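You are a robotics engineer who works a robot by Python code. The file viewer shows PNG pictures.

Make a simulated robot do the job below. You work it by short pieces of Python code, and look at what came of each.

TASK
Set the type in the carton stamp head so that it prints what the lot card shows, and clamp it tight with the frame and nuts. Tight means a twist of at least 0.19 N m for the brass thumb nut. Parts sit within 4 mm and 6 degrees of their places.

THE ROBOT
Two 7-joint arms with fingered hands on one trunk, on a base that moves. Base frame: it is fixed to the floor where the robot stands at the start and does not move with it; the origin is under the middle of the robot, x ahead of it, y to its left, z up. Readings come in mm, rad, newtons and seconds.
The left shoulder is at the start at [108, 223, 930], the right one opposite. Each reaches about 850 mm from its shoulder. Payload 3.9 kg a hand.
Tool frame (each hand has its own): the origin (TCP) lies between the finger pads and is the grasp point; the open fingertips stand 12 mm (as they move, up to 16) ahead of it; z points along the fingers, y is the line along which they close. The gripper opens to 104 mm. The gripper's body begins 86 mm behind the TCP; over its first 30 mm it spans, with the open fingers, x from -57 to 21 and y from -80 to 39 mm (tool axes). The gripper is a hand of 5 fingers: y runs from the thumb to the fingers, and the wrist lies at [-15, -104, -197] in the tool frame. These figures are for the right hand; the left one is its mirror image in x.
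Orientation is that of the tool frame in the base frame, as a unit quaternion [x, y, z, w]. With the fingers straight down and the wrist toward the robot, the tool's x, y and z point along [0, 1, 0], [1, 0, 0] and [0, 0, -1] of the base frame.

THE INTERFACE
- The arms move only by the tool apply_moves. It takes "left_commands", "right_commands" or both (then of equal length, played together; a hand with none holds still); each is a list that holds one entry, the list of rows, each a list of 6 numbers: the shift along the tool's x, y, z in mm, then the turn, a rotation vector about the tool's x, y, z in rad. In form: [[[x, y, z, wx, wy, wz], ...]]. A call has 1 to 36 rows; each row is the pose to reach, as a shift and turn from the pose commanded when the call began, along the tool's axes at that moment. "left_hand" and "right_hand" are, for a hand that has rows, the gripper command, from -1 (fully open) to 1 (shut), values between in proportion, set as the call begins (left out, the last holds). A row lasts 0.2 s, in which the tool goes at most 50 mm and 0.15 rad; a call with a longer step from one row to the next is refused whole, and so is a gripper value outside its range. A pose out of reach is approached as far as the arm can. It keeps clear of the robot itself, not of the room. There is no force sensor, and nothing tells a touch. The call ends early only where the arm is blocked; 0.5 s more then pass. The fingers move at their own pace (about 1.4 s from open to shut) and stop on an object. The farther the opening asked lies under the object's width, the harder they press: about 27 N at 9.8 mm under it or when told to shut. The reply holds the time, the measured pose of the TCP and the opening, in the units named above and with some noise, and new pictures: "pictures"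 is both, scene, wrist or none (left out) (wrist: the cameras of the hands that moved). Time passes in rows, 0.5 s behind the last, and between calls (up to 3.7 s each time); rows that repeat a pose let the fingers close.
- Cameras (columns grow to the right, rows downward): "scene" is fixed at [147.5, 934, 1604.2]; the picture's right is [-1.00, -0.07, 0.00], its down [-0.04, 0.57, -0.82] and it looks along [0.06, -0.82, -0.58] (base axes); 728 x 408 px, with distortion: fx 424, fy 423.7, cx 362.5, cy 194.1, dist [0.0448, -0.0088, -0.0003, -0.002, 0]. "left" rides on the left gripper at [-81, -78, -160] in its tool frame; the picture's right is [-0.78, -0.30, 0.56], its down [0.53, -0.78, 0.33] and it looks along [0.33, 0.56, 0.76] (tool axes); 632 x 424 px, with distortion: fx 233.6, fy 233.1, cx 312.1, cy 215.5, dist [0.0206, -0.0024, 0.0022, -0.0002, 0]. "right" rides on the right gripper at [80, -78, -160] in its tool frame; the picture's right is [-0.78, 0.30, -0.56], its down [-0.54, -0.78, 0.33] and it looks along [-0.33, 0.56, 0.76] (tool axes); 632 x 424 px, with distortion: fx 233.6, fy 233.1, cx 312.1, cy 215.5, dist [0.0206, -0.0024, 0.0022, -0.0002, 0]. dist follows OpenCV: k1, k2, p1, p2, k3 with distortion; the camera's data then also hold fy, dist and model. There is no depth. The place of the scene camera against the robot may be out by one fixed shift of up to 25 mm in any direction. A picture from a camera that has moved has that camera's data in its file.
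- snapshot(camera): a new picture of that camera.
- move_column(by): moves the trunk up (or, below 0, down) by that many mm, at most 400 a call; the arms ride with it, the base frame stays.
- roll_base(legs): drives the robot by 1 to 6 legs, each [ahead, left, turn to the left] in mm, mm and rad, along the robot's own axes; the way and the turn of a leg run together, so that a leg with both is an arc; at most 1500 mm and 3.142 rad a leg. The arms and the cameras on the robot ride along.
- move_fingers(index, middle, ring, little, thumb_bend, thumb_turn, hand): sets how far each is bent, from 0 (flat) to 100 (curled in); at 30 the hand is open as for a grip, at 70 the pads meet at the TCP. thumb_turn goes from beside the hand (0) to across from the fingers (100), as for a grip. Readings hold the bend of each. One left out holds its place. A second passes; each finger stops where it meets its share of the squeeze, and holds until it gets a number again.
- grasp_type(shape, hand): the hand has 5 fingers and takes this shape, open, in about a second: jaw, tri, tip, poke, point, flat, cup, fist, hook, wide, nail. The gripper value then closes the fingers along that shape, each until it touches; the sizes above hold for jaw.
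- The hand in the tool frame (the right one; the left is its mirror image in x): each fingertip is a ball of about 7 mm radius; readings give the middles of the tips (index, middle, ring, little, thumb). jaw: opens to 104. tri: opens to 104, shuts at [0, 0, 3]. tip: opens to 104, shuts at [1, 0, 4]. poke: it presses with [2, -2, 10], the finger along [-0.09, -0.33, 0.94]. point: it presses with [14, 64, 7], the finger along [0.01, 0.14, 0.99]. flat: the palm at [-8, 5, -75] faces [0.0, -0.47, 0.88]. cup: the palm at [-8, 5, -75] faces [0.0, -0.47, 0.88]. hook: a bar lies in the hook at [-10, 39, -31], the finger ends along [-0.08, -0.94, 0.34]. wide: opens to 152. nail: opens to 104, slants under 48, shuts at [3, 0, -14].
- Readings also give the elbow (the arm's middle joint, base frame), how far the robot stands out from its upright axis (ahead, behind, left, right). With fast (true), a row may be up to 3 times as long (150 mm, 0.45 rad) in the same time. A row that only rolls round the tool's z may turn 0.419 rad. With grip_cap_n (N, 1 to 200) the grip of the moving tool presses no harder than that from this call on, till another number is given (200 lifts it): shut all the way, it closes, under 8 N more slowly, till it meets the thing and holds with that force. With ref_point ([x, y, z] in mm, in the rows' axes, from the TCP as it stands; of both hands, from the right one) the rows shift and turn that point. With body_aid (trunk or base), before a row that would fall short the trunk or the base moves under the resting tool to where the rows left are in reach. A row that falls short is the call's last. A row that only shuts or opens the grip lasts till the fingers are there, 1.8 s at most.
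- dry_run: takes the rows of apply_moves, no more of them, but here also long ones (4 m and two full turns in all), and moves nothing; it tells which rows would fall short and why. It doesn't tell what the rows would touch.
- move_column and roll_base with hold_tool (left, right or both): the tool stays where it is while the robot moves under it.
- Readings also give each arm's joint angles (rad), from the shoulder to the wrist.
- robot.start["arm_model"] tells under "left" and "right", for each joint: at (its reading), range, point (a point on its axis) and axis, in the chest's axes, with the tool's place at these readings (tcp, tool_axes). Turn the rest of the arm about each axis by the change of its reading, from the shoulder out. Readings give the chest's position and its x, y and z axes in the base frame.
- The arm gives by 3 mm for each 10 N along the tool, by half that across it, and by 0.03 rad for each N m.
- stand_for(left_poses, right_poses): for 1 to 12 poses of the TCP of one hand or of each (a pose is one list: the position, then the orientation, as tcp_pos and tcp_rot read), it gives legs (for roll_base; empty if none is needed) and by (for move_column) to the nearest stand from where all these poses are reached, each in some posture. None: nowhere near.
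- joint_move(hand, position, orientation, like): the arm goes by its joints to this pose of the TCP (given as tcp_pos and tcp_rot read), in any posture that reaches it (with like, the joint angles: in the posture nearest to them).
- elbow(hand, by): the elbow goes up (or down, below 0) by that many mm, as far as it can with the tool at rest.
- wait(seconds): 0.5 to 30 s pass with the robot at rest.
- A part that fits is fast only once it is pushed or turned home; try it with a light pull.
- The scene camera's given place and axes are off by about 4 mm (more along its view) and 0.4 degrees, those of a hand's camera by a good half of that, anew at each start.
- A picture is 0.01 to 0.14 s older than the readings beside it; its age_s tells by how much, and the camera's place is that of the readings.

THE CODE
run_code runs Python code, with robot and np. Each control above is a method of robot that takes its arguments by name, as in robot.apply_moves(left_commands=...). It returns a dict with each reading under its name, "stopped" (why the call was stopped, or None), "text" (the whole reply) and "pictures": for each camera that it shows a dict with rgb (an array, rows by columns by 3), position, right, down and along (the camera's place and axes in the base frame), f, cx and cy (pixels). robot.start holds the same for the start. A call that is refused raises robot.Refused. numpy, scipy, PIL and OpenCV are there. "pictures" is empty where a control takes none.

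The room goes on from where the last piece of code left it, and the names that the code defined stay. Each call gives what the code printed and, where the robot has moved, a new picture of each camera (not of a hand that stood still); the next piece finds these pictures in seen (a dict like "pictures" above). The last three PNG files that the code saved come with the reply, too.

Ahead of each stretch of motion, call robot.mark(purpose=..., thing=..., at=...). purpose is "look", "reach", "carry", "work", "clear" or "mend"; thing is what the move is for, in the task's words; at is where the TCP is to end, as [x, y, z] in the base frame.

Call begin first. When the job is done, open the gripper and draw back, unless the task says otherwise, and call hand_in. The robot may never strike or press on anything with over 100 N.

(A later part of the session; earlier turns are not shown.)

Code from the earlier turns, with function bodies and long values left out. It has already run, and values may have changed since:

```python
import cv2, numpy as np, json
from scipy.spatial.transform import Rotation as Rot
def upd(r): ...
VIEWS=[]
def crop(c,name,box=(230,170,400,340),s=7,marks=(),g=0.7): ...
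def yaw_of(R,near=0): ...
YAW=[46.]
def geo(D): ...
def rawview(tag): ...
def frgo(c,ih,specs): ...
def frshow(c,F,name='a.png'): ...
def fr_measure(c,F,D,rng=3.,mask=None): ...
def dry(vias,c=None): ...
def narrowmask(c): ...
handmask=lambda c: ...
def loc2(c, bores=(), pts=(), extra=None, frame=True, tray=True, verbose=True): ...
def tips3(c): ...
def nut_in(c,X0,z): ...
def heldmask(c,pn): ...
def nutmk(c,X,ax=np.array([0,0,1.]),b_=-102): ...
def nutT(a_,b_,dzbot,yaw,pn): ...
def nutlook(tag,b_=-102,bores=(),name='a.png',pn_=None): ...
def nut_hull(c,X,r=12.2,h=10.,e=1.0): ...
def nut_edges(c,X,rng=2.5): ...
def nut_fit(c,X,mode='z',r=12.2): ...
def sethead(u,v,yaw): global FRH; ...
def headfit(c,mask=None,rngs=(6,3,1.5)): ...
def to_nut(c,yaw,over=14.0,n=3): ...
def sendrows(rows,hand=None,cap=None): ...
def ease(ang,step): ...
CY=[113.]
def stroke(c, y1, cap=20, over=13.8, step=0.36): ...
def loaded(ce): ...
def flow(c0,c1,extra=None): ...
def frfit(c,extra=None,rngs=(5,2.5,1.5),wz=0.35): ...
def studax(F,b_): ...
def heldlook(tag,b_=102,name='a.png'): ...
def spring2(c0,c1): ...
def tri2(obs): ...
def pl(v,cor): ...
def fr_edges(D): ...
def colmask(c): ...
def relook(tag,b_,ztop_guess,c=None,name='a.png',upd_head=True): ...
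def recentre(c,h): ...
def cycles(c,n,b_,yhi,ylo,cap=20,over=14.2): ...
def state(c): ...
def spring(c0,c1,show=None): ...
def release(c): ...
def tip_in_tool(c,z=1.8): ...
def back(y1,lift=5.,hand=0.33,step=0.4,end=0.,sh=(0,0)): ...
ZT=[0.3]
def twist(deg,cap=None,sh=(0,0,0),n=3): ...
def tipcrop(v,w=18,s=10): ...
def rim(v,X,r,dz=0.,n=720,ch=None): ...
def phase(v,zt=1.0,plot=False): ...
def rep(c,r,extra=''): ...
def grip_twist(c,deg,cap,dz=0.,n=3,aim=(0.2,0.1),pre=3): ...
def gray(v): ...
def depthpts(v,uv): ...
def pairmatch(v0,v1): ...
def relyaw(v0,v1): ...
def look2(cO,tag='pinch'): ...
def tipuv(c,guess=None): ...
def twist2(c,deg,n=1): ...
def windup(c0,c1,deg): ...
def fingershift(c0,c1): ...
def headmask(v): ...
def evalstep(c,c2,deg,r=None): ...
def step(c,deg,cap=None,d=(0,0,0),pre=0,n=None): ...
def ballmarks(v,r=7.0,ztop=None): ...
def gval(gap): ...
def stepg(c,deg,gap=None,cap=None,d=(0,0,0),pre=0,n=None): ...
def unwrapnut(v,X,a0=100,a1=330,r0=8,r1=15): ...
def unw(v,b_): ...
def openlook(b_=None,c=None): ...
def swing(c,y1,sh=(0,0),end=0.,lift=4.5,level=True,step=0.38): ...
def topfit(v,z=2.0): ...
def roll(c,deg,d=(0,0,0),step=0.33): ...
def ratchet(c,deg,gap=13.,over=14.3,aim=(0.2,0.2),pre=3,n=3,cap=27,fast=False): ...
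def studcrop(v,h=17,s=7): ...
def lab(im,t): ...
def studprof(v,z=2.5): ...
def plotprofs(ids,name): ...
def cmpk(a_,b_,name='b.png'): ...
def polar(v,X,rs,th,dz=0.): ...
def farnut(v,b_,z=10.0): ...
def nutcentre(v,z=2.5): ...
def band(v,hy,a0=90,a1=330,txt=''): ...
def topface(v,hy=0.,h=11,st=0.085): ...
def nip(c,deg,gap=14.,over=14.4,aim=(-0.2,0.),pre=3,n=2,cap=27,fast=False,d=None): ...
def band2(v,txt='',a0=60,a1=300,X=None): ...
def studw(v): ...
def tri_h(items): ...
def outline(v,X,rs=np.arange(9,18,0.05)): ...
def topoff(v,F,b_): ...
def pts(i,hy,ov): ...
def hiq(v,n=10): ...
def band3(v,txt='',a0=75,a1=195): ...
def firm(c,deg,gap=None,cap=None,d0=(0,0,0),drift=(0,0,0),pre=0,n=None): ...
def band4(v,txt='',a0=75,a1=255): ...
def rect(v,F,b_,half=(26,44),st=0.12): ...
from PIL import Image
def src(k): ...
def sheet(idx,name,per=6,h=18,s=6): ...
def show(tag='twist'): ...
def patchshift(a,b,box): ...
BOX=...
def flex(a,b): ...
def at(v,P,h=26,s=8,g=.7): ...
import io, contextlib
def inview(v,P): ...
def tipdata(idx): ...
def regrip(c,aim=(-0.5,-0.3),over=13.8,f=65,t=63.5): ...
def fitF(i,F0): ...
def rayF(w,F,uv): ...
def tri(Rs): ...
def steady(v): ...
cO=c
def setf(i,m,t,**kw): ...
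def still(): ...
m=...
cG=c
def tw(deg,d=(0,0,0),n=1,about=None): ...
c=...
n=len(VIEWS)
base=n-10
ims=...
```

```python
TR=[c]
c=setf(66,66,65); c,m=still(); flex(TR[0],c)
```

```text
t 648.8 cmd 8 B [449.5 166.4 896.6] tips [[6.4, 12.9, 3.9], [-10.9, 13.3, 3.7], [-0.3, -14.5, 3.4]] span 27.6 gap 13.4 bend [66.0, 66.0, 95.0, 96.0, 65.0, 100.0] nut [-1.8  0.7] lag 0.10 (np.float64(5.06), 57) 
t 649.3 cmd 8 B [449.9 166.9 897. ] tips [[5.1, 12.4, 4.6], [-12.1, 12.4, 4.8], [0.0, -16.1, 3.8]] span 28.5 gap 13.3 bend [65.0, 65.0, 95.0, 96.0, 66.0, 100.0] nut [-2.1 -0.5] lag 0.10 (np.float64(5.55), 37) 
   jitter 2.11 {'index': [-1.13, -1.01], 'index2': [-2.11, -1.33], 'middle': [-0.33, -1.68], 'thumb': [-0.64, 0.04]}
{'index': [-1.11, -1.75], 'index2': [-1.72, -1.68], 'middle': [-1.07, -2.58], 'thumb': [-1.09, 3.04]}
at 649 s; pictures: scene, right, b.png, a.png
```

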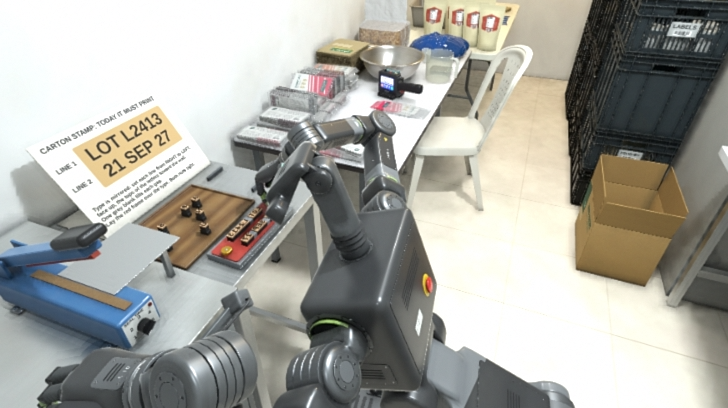

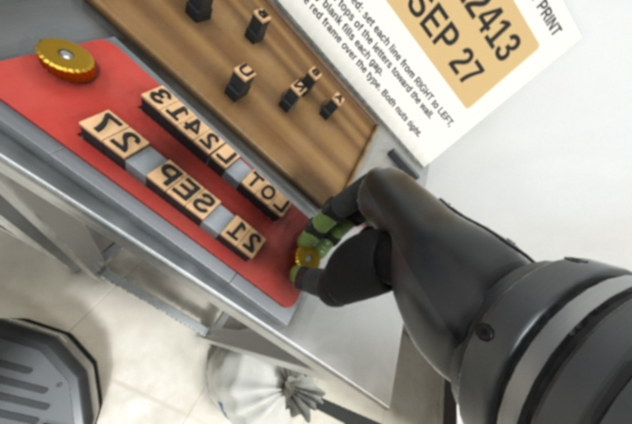

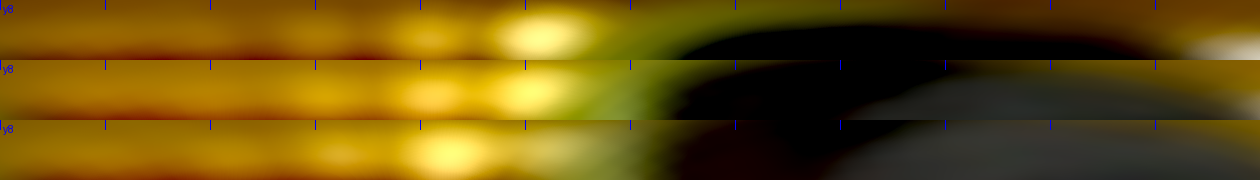

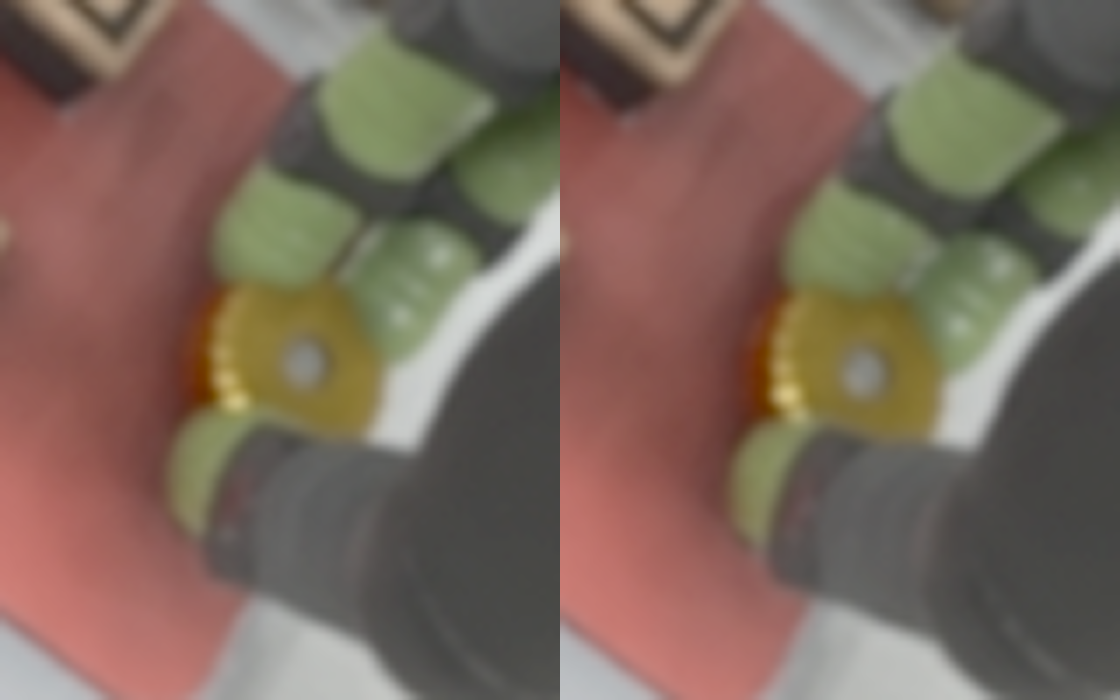

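```python
idx=[235,236,237,238,239,240,249,250,251,252,260,261,262,263,264,285,286]
ims=[]
for i in idx:
    v=VIEWS[i]; ims.append(lab(band4(v,'',a0=75,a1=270)[5:55].copy(),'%d y%.0f'%(i,yaw_of(v['R'],20))))
Image.fromarray(np.vstack(ims)).save('b.png')
ims=[lab(crop(VIEWS[i],None,box=(283,222,340,295),s=5,g=.6),str(i)) for i in (250,251,252,261,262,263,226,227,169,212)]
Image.fromarray(np.vstack([np.hstack(ims[:5]),np.hstack(ims[5:])])).save('a.png')
```

```text
at 649 s; pictures: b.png, a.png
```

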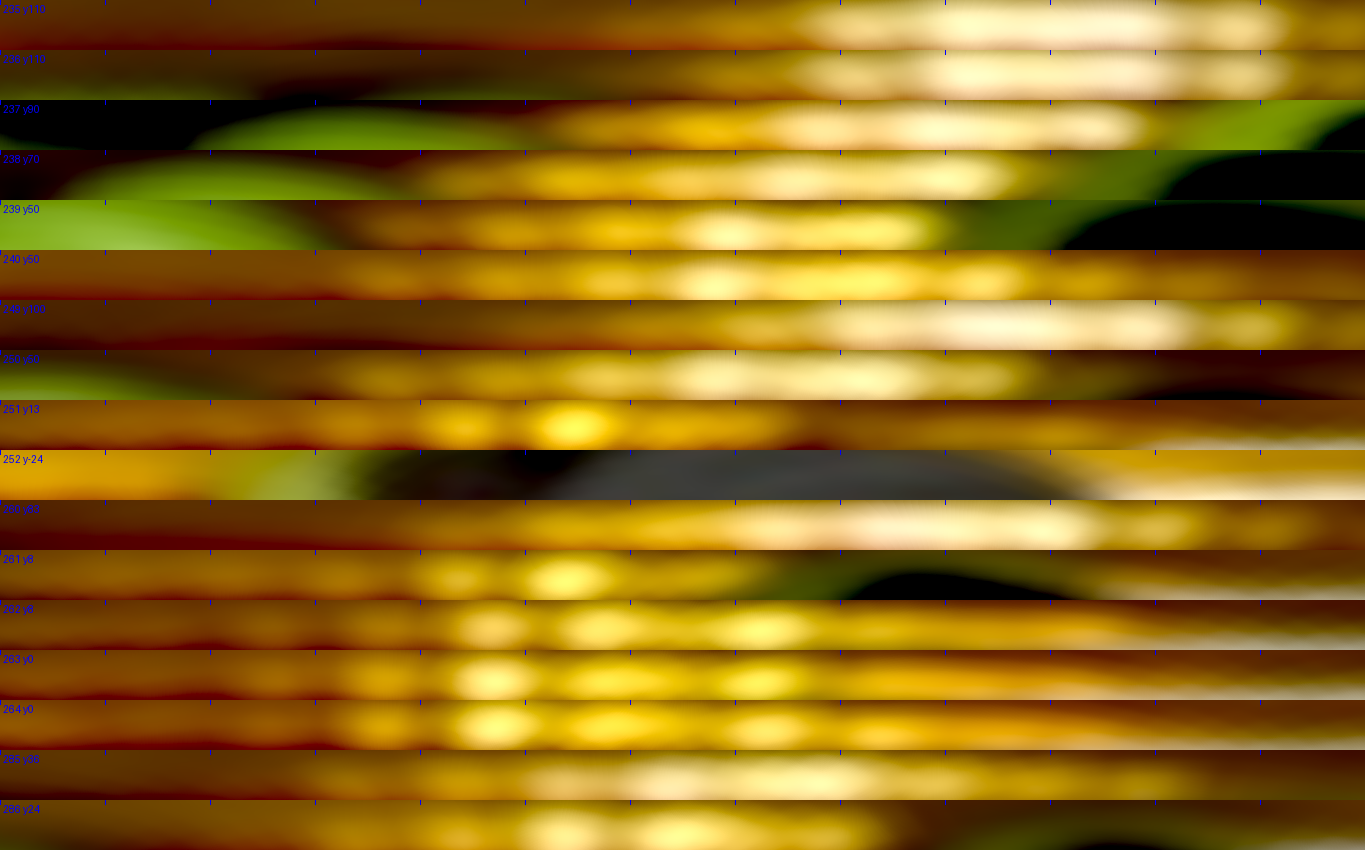

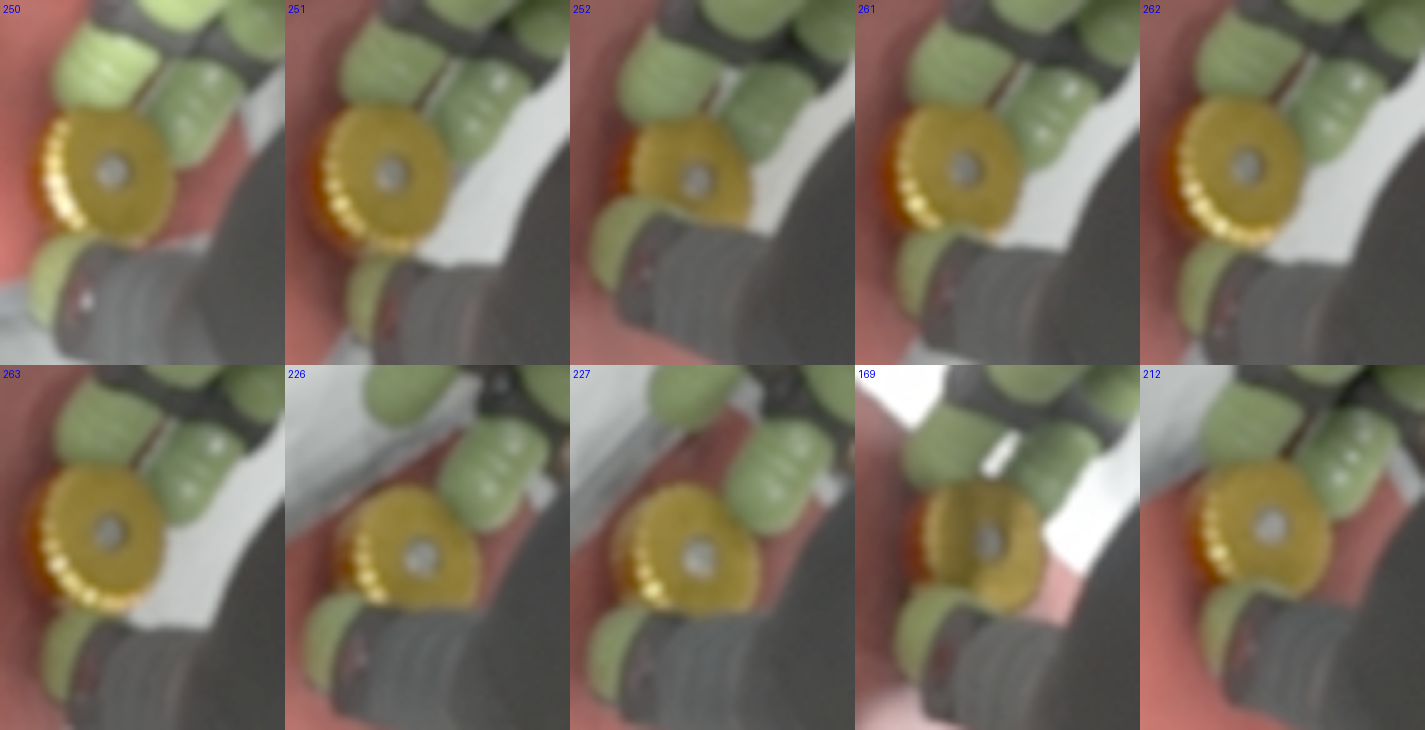

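```python
cp=c
upd(robot.move_fingers(thumb_bend=58,hand='right')); c=show('grip'); spring(cp,c); c,m=still()
```

```text
t 650.6 cmd 8 B [450.1 166.8 896.6] tips [[6.4, 12.5, 4.3], [-10.8, 13.0, 2.9], [-2.1, -27.1, 4.4]] span 39.9 gap 25.7 bend [66.0, 66.0, 95.0, 96.0, 57.0, 100.0] nut [-2.1 -0.4] lag 0.10 (np.float64(5.03), 39) 
n 234 near 34 turn deg (u,v,z) [-0.037  0.052  0.002] TCP shift [ 0.09 -0.19 -0.51] sd [0.01 0.01 0.01 0.05 0.05 0.05] mad 0.03 -> twist -0.00 N m
t 651.1 cmd 8 B [450.1 166.8 896.7] tips [[6.4, 12.5, 4.3], [-10.5, 13.0, 4.6], [-1.8, -26.5, 3.7]] span 39.2 gap 24.5 bend [65.0, 65.0, 95.0, 96.0, 58.0, 100.0] nut [-1.9 -0.5] lag 0.10 (np.float64(4.5), 52) 
   jitter 1.07 {'index': [0.28, -0.31], 'index2': [0.3, -0.38], 'middle': [0.19, -0.29], 'thumb': [0.04, 1.07]}
at 651 s; pictures: scene, right, b.png, a.png
```

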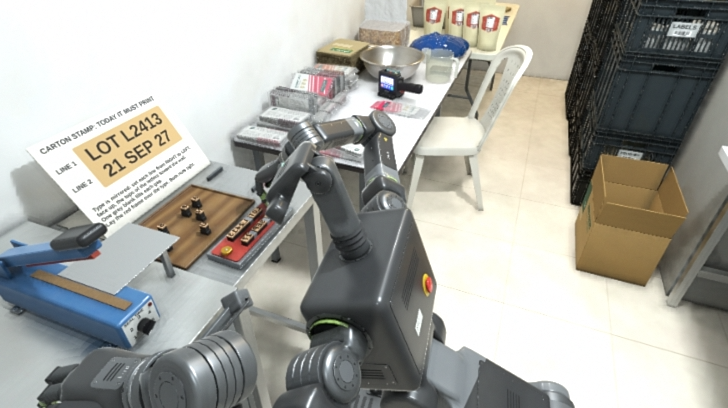

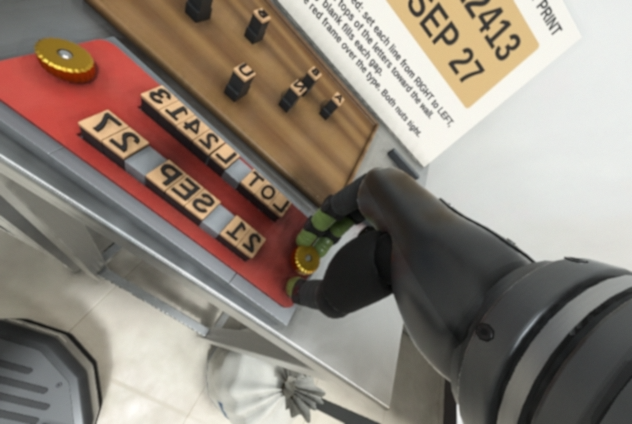

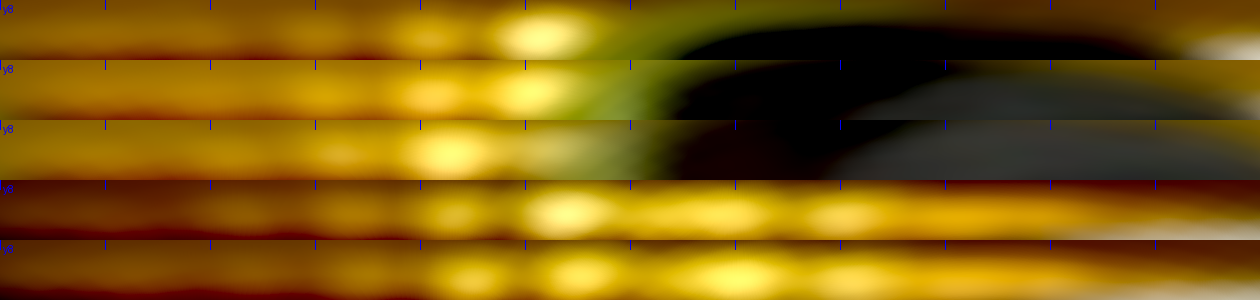

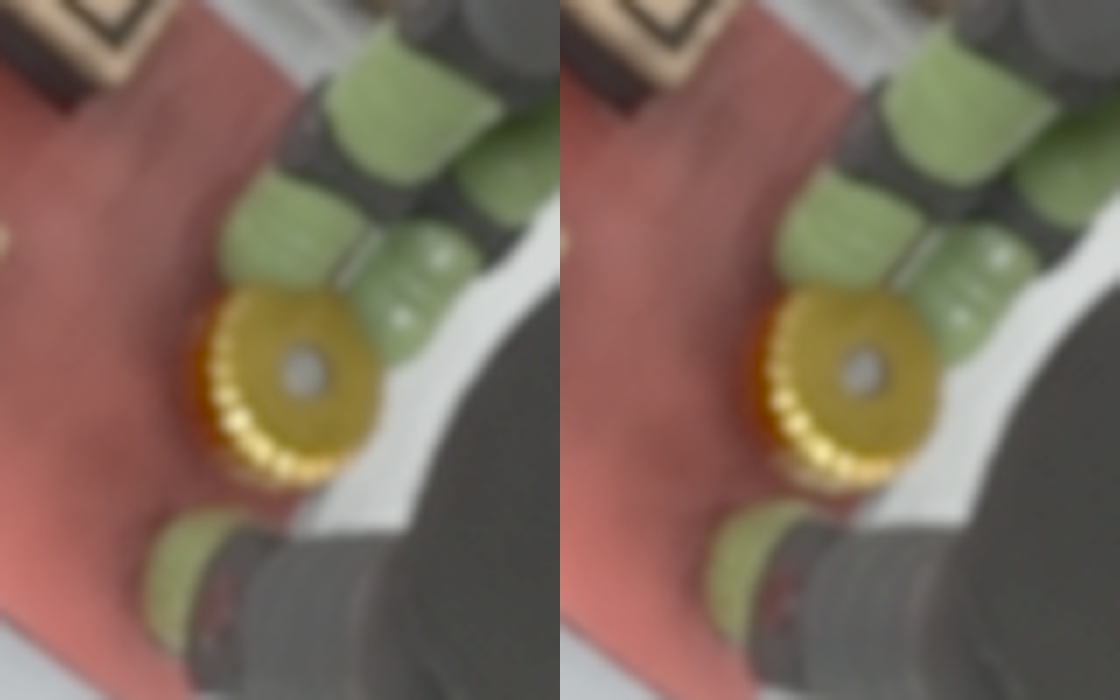

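```python
robot.mark(purpose='mend',thing='carton stamp head',at=[float(x) for x in c['tcp']+c['tR']@np.array([0,6.,-1.2])])
sendrows([np.r_[-1.5,0,-1.2,0,0,0]]); ZT[0]+=1.2
upd(robot.move_fingers(index=57,middle=57,thumb_bend=62,hand='right')); c=show('push'); c0=c
def headpose(v):
    with contextlib.redirect_stdout(io.StringIO()): F,M=frfit(v,colmask(v),(3,2,1.2),0.05)
    return F
for k in range(3):
    cp=c; sendrows([np.r_[0,2.,0,0,0,0]]); c=show('push'); spring(cp,c); T=c['tips'][4]; F=headpose(c)
    print('   thumb dist %.1f'%np.hypot(*(T[:2]-c['n_'][:2])),'thumb shift',patchshift(c0,c,BOX['thumb']),'over %.1f'%(c['tp'][2]-F[2]),F[:4].round(1))
```

```text
t 653.2 cmd 8 B [447.8 165.7 898.1] tips [[5.9, 25.2, 4.1], [-11.7, 24.7, 3.7], [0.1, -18.1, 3.0]] span 43.0 gap 28.8 bend [56.0, 56.0, 95.0, 96.0, 62.0, 100.0] nut [-0.7  1. ] lag 0.10 (np.float64(4.15), 74) 
t 653.9 cmd 8 B [449.5 165.2 898. ] tips [[5.9, 25.2, 4.1], [-11.7, 24.7, 3.7], [-0.3, -18.9, 2.9]] span 43.8 gap 30.0 bend [56.0, 56.0, 95.0, 96.0, 60.0, 100.0] nut [-0.7 -0.6] lag 0.10 (np.float64(3.77), 80) 
n 216 near 34 turn deg (u,v,z) [ 0.058 -0.019  0.026] TCP shift [1.11 0.2  0.26] sd [0.01 0.01 0.01 0.1  0.1  0.07] mad 0.09 -> twist -0.02 N m
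   thumb dist 18.3 thumb shift [-0.38 -1.48] over 15.7 [452.6 267.3 881.4 -91.2]
t 654.7 cmd 8 B [451.8 165.  897.5] tips [[5.9, 25.2, 4.1], [-11.7, 24.7, 3.7], [0.3, -13.1, 3.6]] span 38.0 gap 23.7 bend [56.0, 56.0, 95.0, 96.0, 65.0, 100.0] nut [-1.2  5.5] lag 0.10 (np.float64(4.87), 58) 
n 230 near 37 turn deg (u,v,z) [ 0.008 -0.029  0.036] TCP shift [ 1.95  0.15 -0.38] sd [0.01 0.01 0.01 0.08 0.08 0.06] mad 0.05 -> twist -0.02 N m
   thumb dist 18.6 thumb shift [0.66 5.52] over 15.4 [454.5 267.5 880.7 -89.4]
t 655.4 cmd 8 B [454.8 166.1 898.5] tips [[5.9, 25.2, 4.1], [-10.6, 24.9, 3.6], [0.0, -19.8, 2.8]] span 44.8 gap 30.9 bend [56.0, 56.0, 95.0, 96.0, 60.0, 100.0] nut [-1.   2.1] lag 0.10 (np.float64(3.29), 92) 
n 222 near 36 turn deg (u,v,z) [ 0.056 -0.028  0.093] TCP shift [3.37 0.16 0.46] sd [0.01 0.01 0.01 0.09 0.1  0.06] mad 0.07 -> twist -0.05 N m
   thumb dist 21.9 thumb shift [-0.59 -2.91] over 16.0 [456.3 267.4 880.7 -89.3]
at 655 s; pictures: scene, right, b.png, a.png
```

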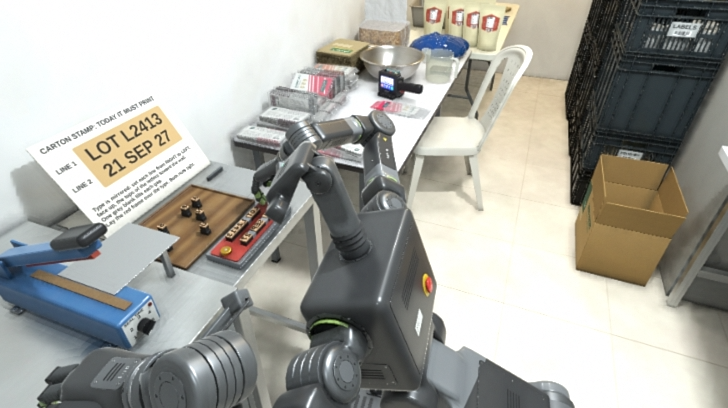

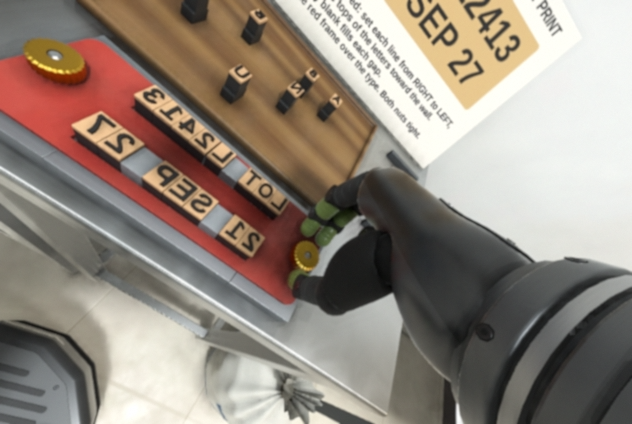

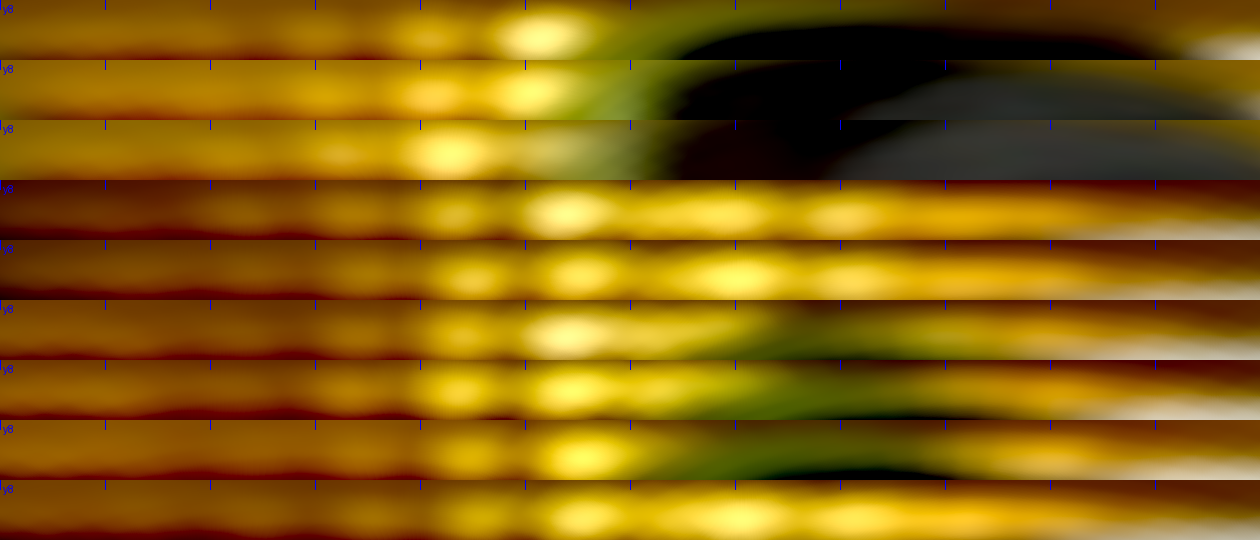

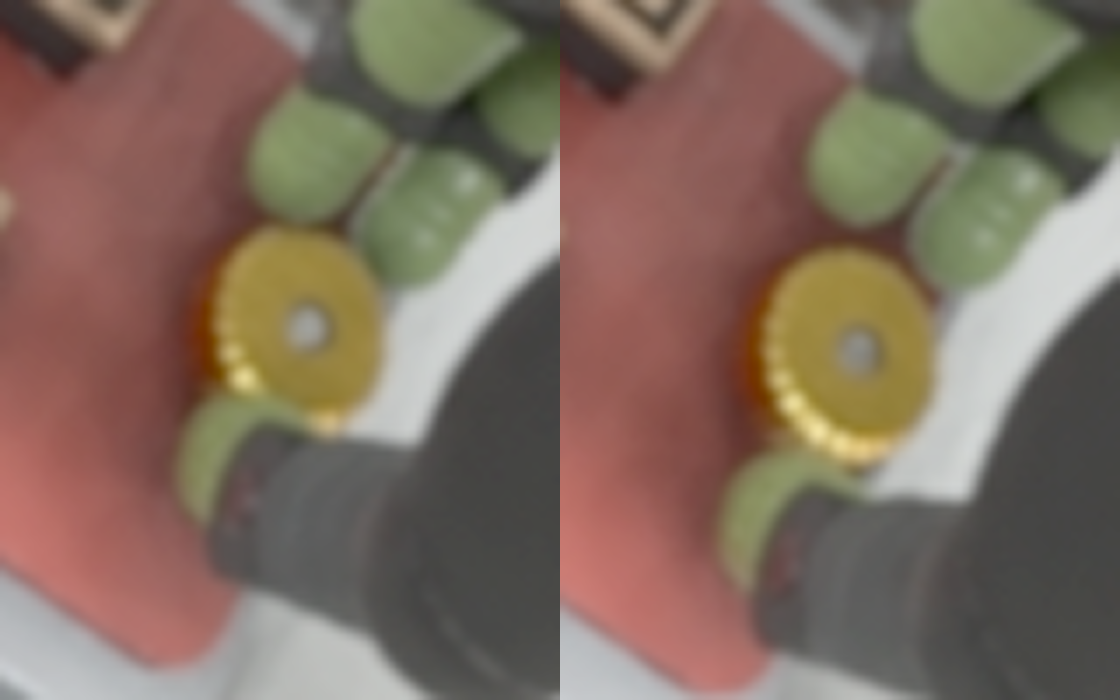

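```python
F=headpose(c); sethead(F[0]+.2,F[1]+.2,F[3]+90); ov=c['tp'][2]-F[2]; ZT[0]=ov-12.2; c['n_']=tip_in_tool(c,ZT[0])[1]; print(ov,c['n_'])
a_=np.radians(88); want=Rot.from_rotvec([0,0,-a_]).apply([-0.8,0.,0])[:2]
robot.mark(purpose='work',thing='brass thumb nut',at=[float(x) for x in c['tcp']])
c=swing(c,96,sh=c['n_'][:2]-want,end=15.0-ov-0.5,lift=1.5)
c=hiq(c,10); cO=c; TR=[VIEWS[298],c]; REF96=[VIEWS[298],c]; print(studw(c),'lag %.2f'%(yaw_of(c['R'],96)-96))
```

```text
16.043634544304496 [-1.34  2.43  3.85]
swing t 657.6 8 rows None lev [ 0.002  0.003 -0.   ]
frame [454.36 269.34 880.78 -89.31] 73 sd [0.07 0.11 0.14 0.05] rms 0.21
over frame 14.87 stud axis in tool [-1.62  2.45] stud tip [-0.64  1.31] knurl 3.8 12.4 3.2 tool z [ 0.002  0.004 -1.   ] [[8.8, 24.3, 3.1], [-8.3, 25.1, 4.3], [0.1, -26.0, 2.8]]
(np.float64(5.81), 48) lag 0.18
at 658 s; pictures: scene, right, a.png
```

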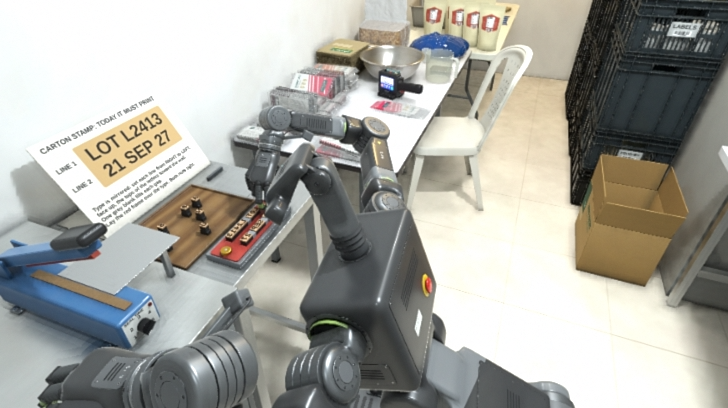

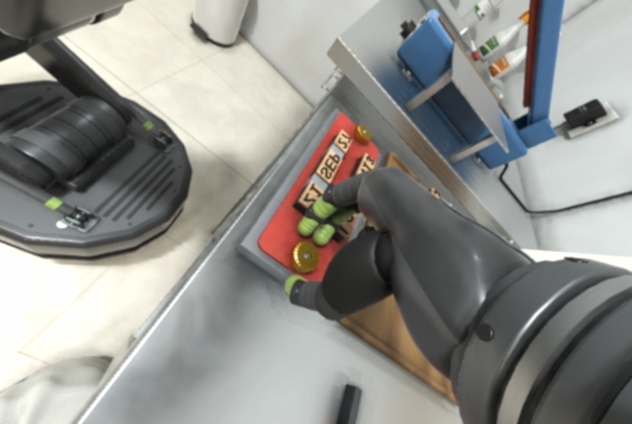

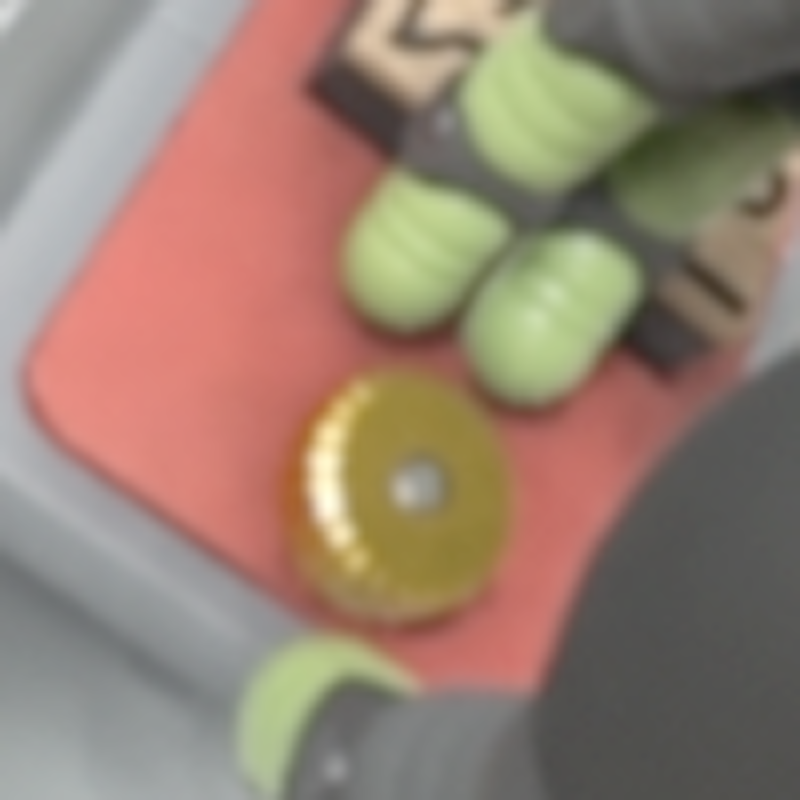

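```python
import inspect
r=robot.snapshot(camera='scene'); im=r['pictures']['scene']['rgb']
Image.fromarray(im).resize((1456,816),Image.BICUBIC).save('s.png')
r=robot.snapshot(camera='right'); im=r['pictures']['right']['rgb']
Image.fromarray(im).resize((1264,848),Image.BICUBIC).save('h.png')
print(r['text'][:1500])
crop(c,'a.png',box=(245,185,365,305),s=8,g=.6)
```

```text
taken
at 658 s; pictures: s.png, h.png, a.png
```

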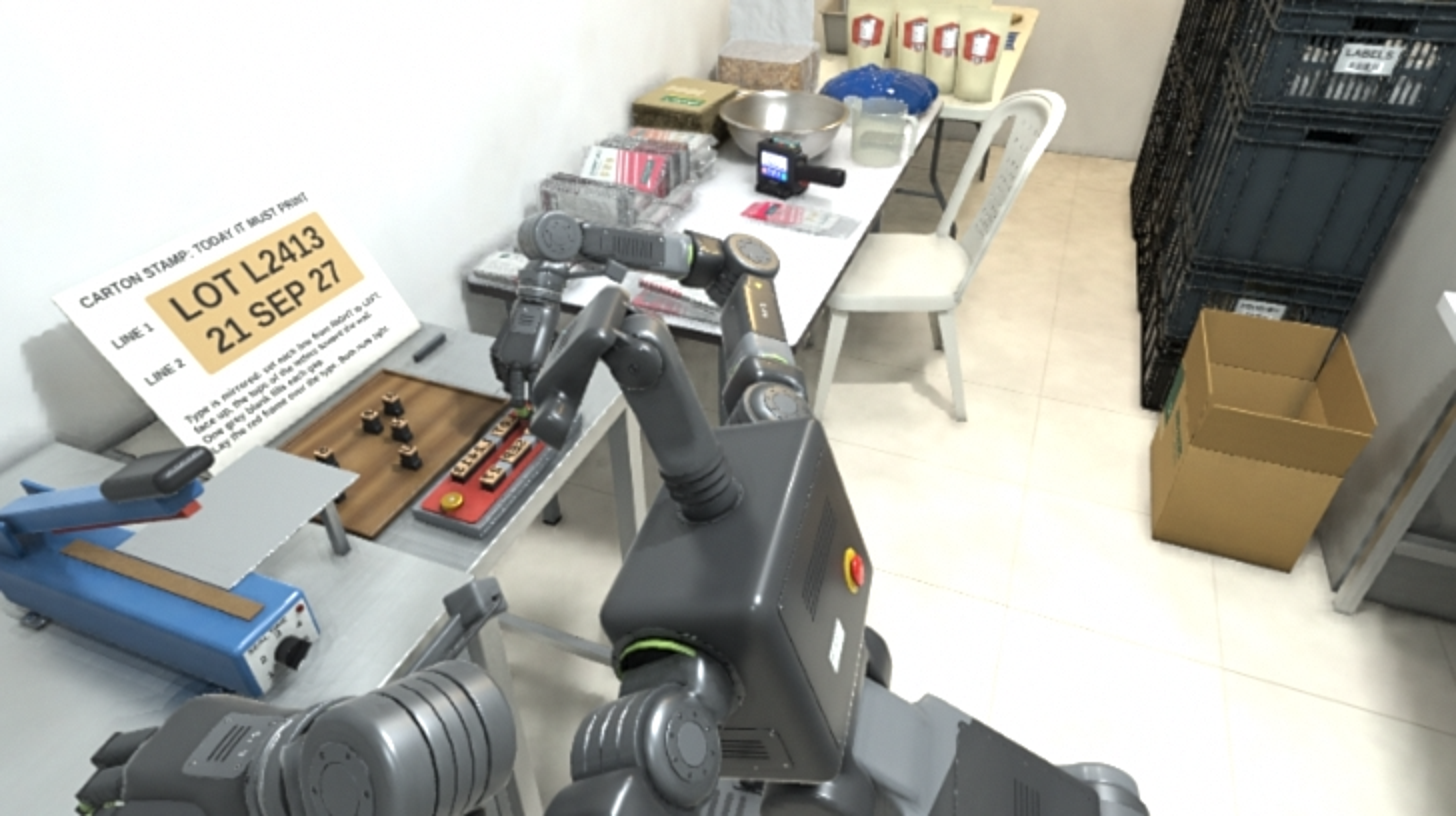

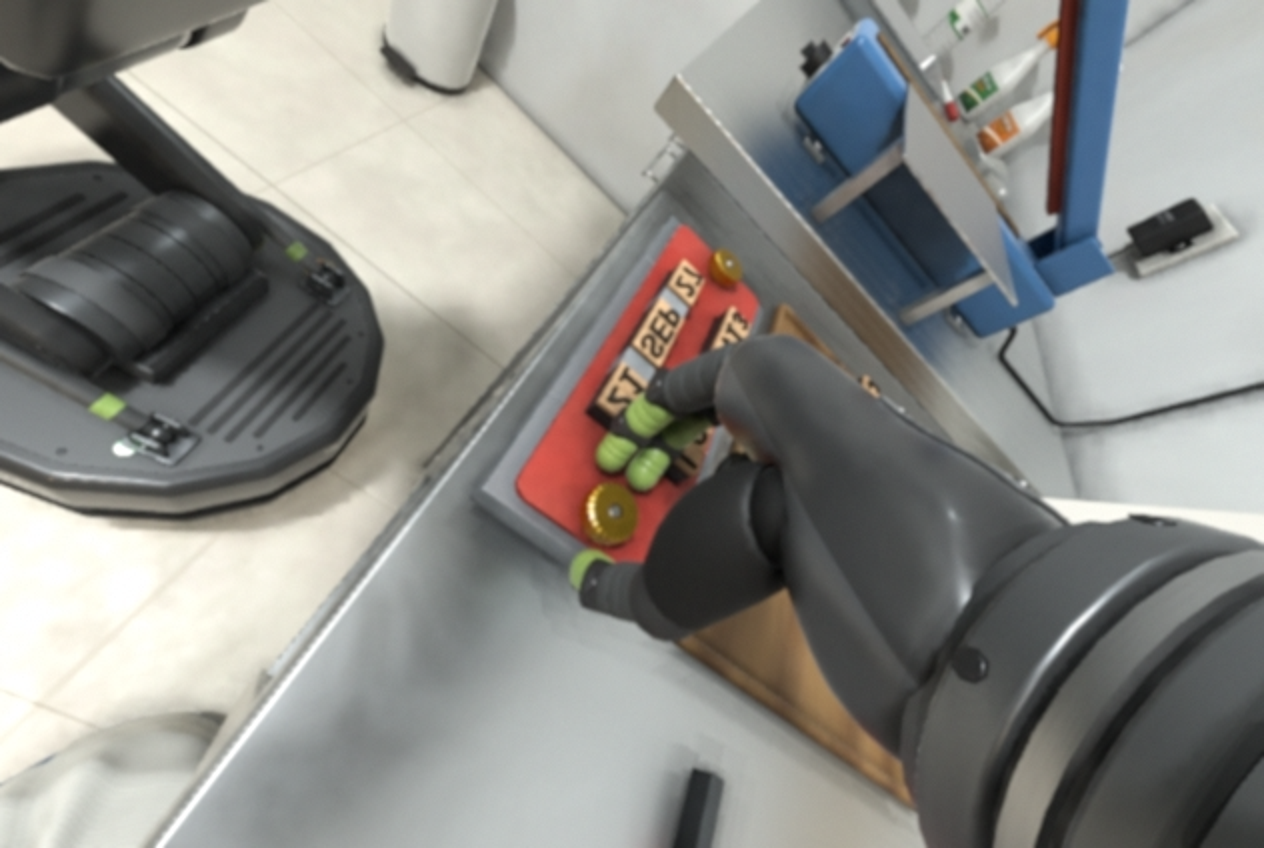

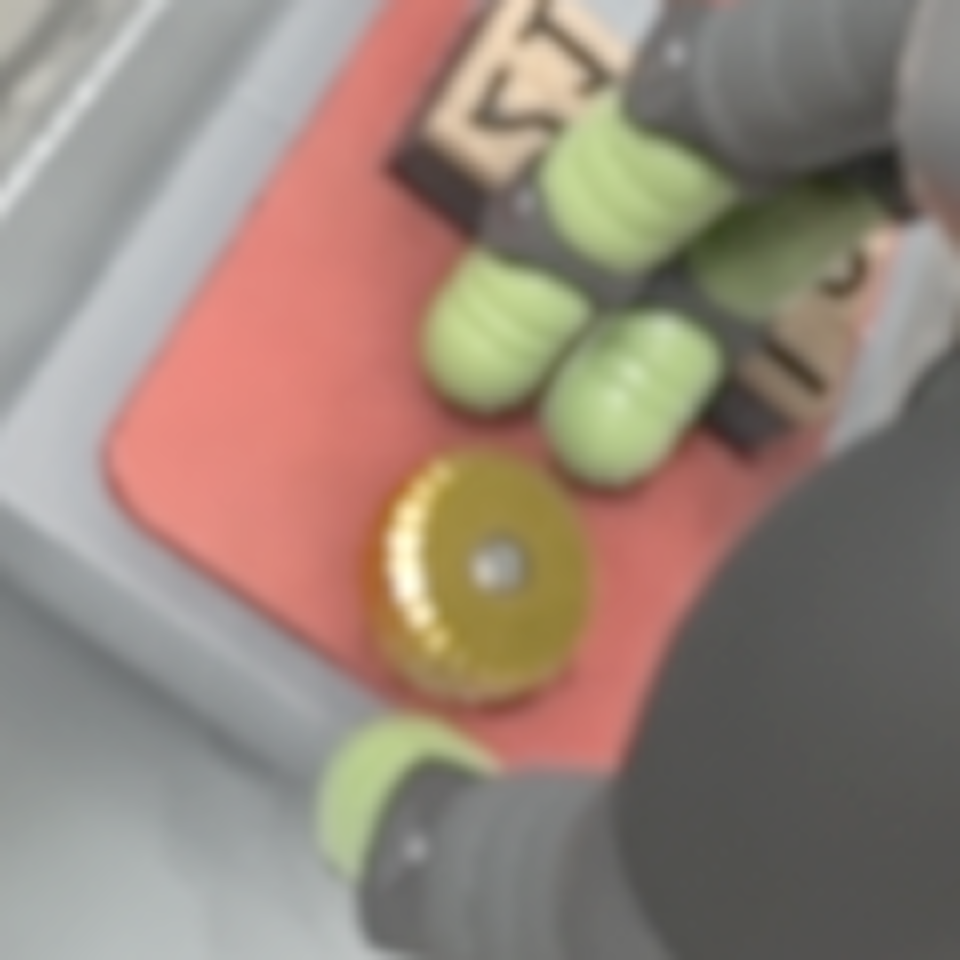

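```python
robot.mark(purpose='work',thing='brass thumb nut',at=[float(x) for x in c['tcp']])
def longstroke(y1,about=(-0.9,0),per=14.,hand=None,cap=None,pre=0,post=0):
    deg=CY[0]-y1; t=ease(np.radians(deg),np.radians(per)); p=np.r_[about,0]; rows=[np.zeros(6)]*pre
    for s in t:
        a=np.radians(deg)*s; rows.append(np.r_[p-Rot.from_rotvec([0,0,a]).apply(p),0,0,a])
    rows+= [rows[-1]]*post
    r=sendrows(rows,hand,cap); CY[0]=y1; YAW[0]=y1; print('stroke',len(rows),'rows',r['stopped'],'t',r['time_s'],r['right_fingertips'][0],r['right_fingertips'][1],r['right_fingertips'][4],r['right_bend']); return r
print(ease(np.radians(171),np.radians(14))*171)
sendrows([np.r_[0.3,1.3,0,0,0,0]],0.45)
r=upd(robot.move_fingers(index=66,middle=67,thumb_bend=65,hand='right')); print(r['right_fingertips'],r['right_bend'])
r=longstroke(-75)
v1=rawview('strokeend')
c=swing(v1,96,level=False)
print(studw(hiq(c,8)))
Image.fromarray(np.hstack([studcrop(hiq(x,8)) if x is c else studcrop(x) for x in REF96+[c]])).save('b.png')
```

```text
[  8.818  18.743  29.604  41.231  53.453  66.102  79.006  91.994 104.898 117.547 129.769 141.396 152.257 162.182 171.   ]
[[4.9, 11.6, 3.2], [-11.0, 11.3, 4.7], [-25.8, -7.0, -56.8], [-35.6, -8.1, -62.8], [1.4, -15.3, 3.0]] [66.0, 67.0, 95.0, 96.0, 65.0, 100.0]
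stroke 15 rows None t 663.1 [5.5, 13.0, 5.1] [-11.3, 11.1, 4.3] [-0.4, -16.0, 2.7] [64.0, 67.0, 95.0, 96.0, 65.0, 100.0]
swing t 667.5 13 rows None lev [0. 0. 0.]
frame [454.39 269.51 882.57 -89.22] 61 sd [0.08 0.11 0.13 0.06] rms 0.15
over frame 14.52 stud axis in tool [0.1  1.11] stud tip [ 1.2  -0.36] knurl 14.4 8.1 3.3 tool z [-0.001  0.004 -1.   ] [[9.2, 24.3, 3.9], [-9.2, 23.9, 4.4], [-0.4, -25.2, 2.6]]
(np.float64(6.5), 64)
at 668 s; pictures: scene, right, a.png, b.png
```

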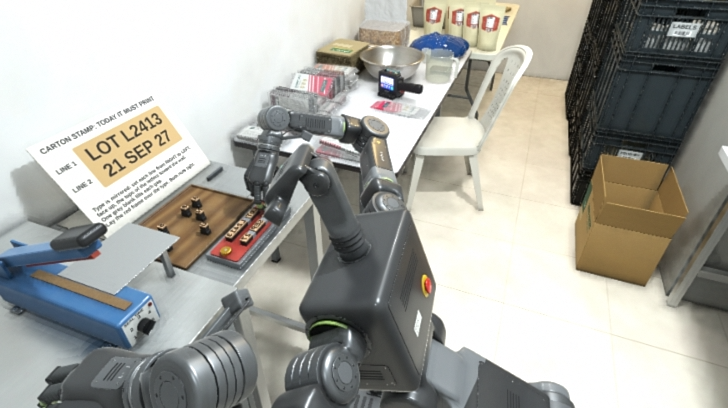

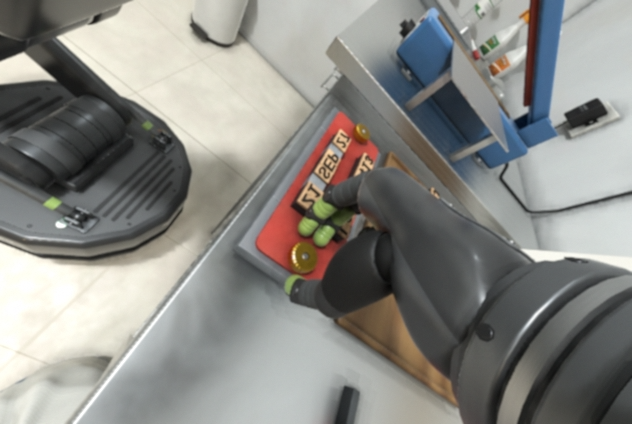

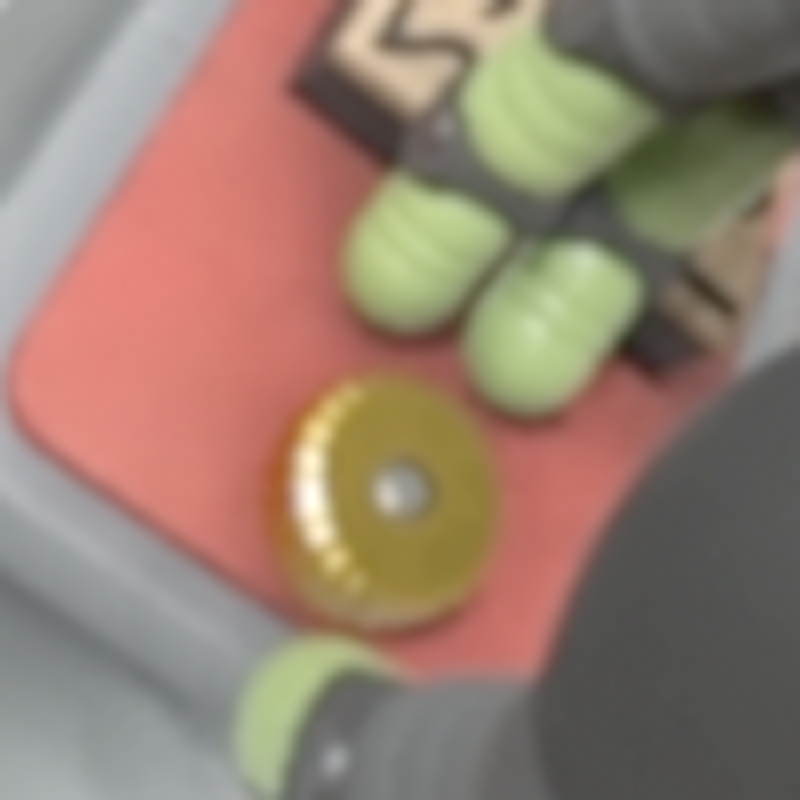

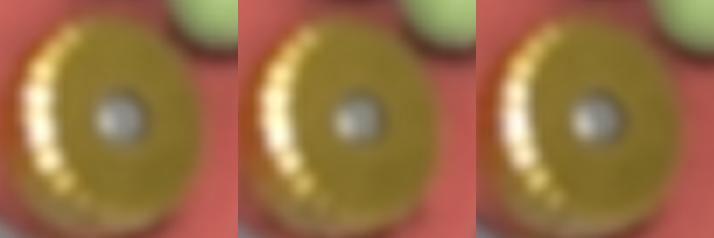

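```python
cN=hiq(c,8)
ims=[band4(w,t) for w,t in ((REF96[0],'298'),(REF96[1],'cO'),(cN,'now'))]
Image.fromarray(np.vstack(ims)).save('b.png')
for w in (REF96[0],REF96[1],cN): print(phase(w,ZT[0]+.7), yaw_of(w['R'],96))
crop(v1,'a.png',box=(255,195,355,295),s=8,g=.6)
```

```text
(np.float64(1.5258137328722705), np.float64(10.514505558297529), np.float64(3.2058511347675767)) 95.93972210011854
(np.float64(3.646190018878372), np.float64(12.321730720046702), np.float64(3.1577563759141536)) 96.18004834193586
(np.float64(14.383012606984137), np.float64(8.103107683664291), np.float64(3.3179481162547884)) 96.29380577906373
at 668 s; pictures: b.png, a.png
```

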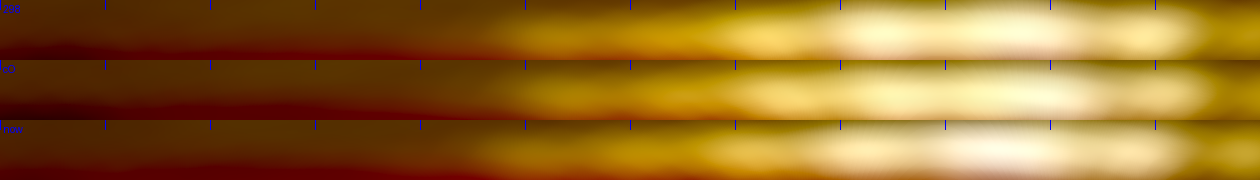

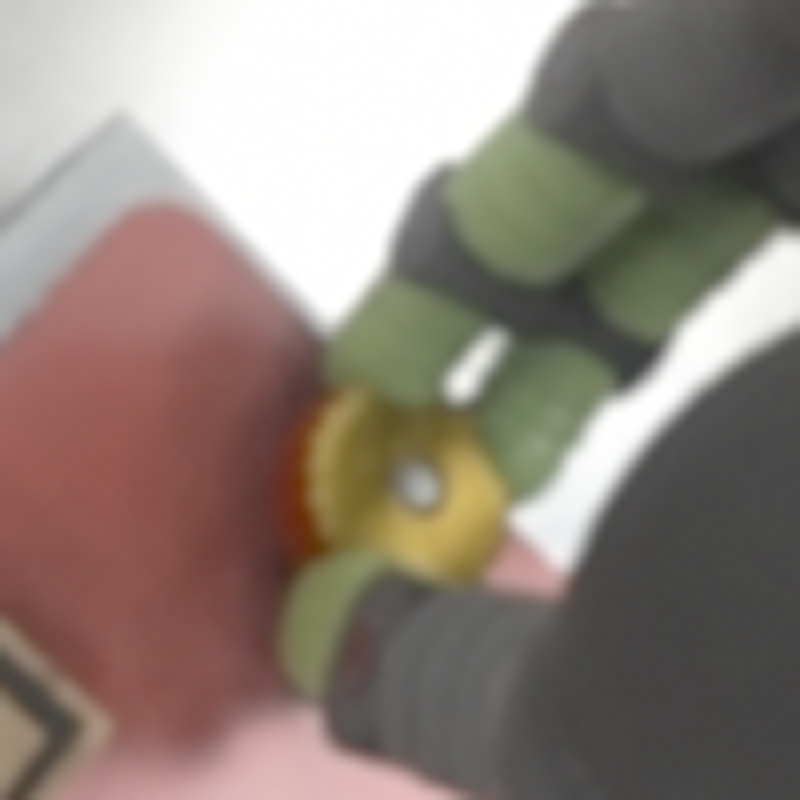

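```python
KN=[REF96[0],REF96[1],cN]
sendrows([np.r_[2.1,-0.36,-0.3,0,0,0]],0.45)
r=upd(robot.move_fingers(index=67,middle=68.5,thumb_bend=66,hand='right')); print(r['right_fingertips'],r['right_bend'])
r=longstroke(43.5,per=16)
v1=hiq(rawview('strokeend'),6)
c=swing(v1,96,level=False,sh=(-0.35,0.7))
cN=hiq(c,8); KN.append(cN); print(studw(cN),phase(cN,ZT[0]+.7))
Image.fromarray(np.vstack([band4(w,str(i)) for i,w in enumerate(KN)]+[band4(v1,'grip')])).save('b.png')
Image.fromarray(np.hstack([crop(w,None,box=(265,205,345,305),s=7,g=.6) for w in (v1,cN)])).save('a.png')
```

```text
[[5.4, 12.4, 4.0], [-11.2, 10.0, 2.9], [-25.8, -7.0, -56.8], [-36.2, -7.1, -62.4], [-2.6, -15.2, 2.0]] [66.0, 69.0, 95.0, 96.0, 64.0, 100.0]
stroke 4 rows None t 671.0 [6.4, 13.3, 3.8] [-10.9, 12.0, 4.0] [2.0, -14.5, 3.7] [65.0, 67.0, 95.0, 96.0, 68.0, 100.0]
swing t 673.2 6 rows None lev [0. 0. 0.]
frame [453.18 268.56 881.02 -89.43] 69 sd [0.07 0.11 0.14 0.05] rms 0.20
over frame 14.34 stud axis in tool [0.88 1.5 ] stud tip [1.7  0.07] knurl 9.5 3.1 3.9 tool z [-0.001  0.005 -1.   ] [[8.8, 24.1, 2.5], [-9.2, 24.0, 4.4], [-0.8, -26.2, 3.0]]
(np.float64(5.05), 82) (np.float64(9.48764331276805), np.float64(3.1103978134345596), np.float64(4.109550582270321))
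at 673 s; pictures: scene, right, b.png, a.png
```

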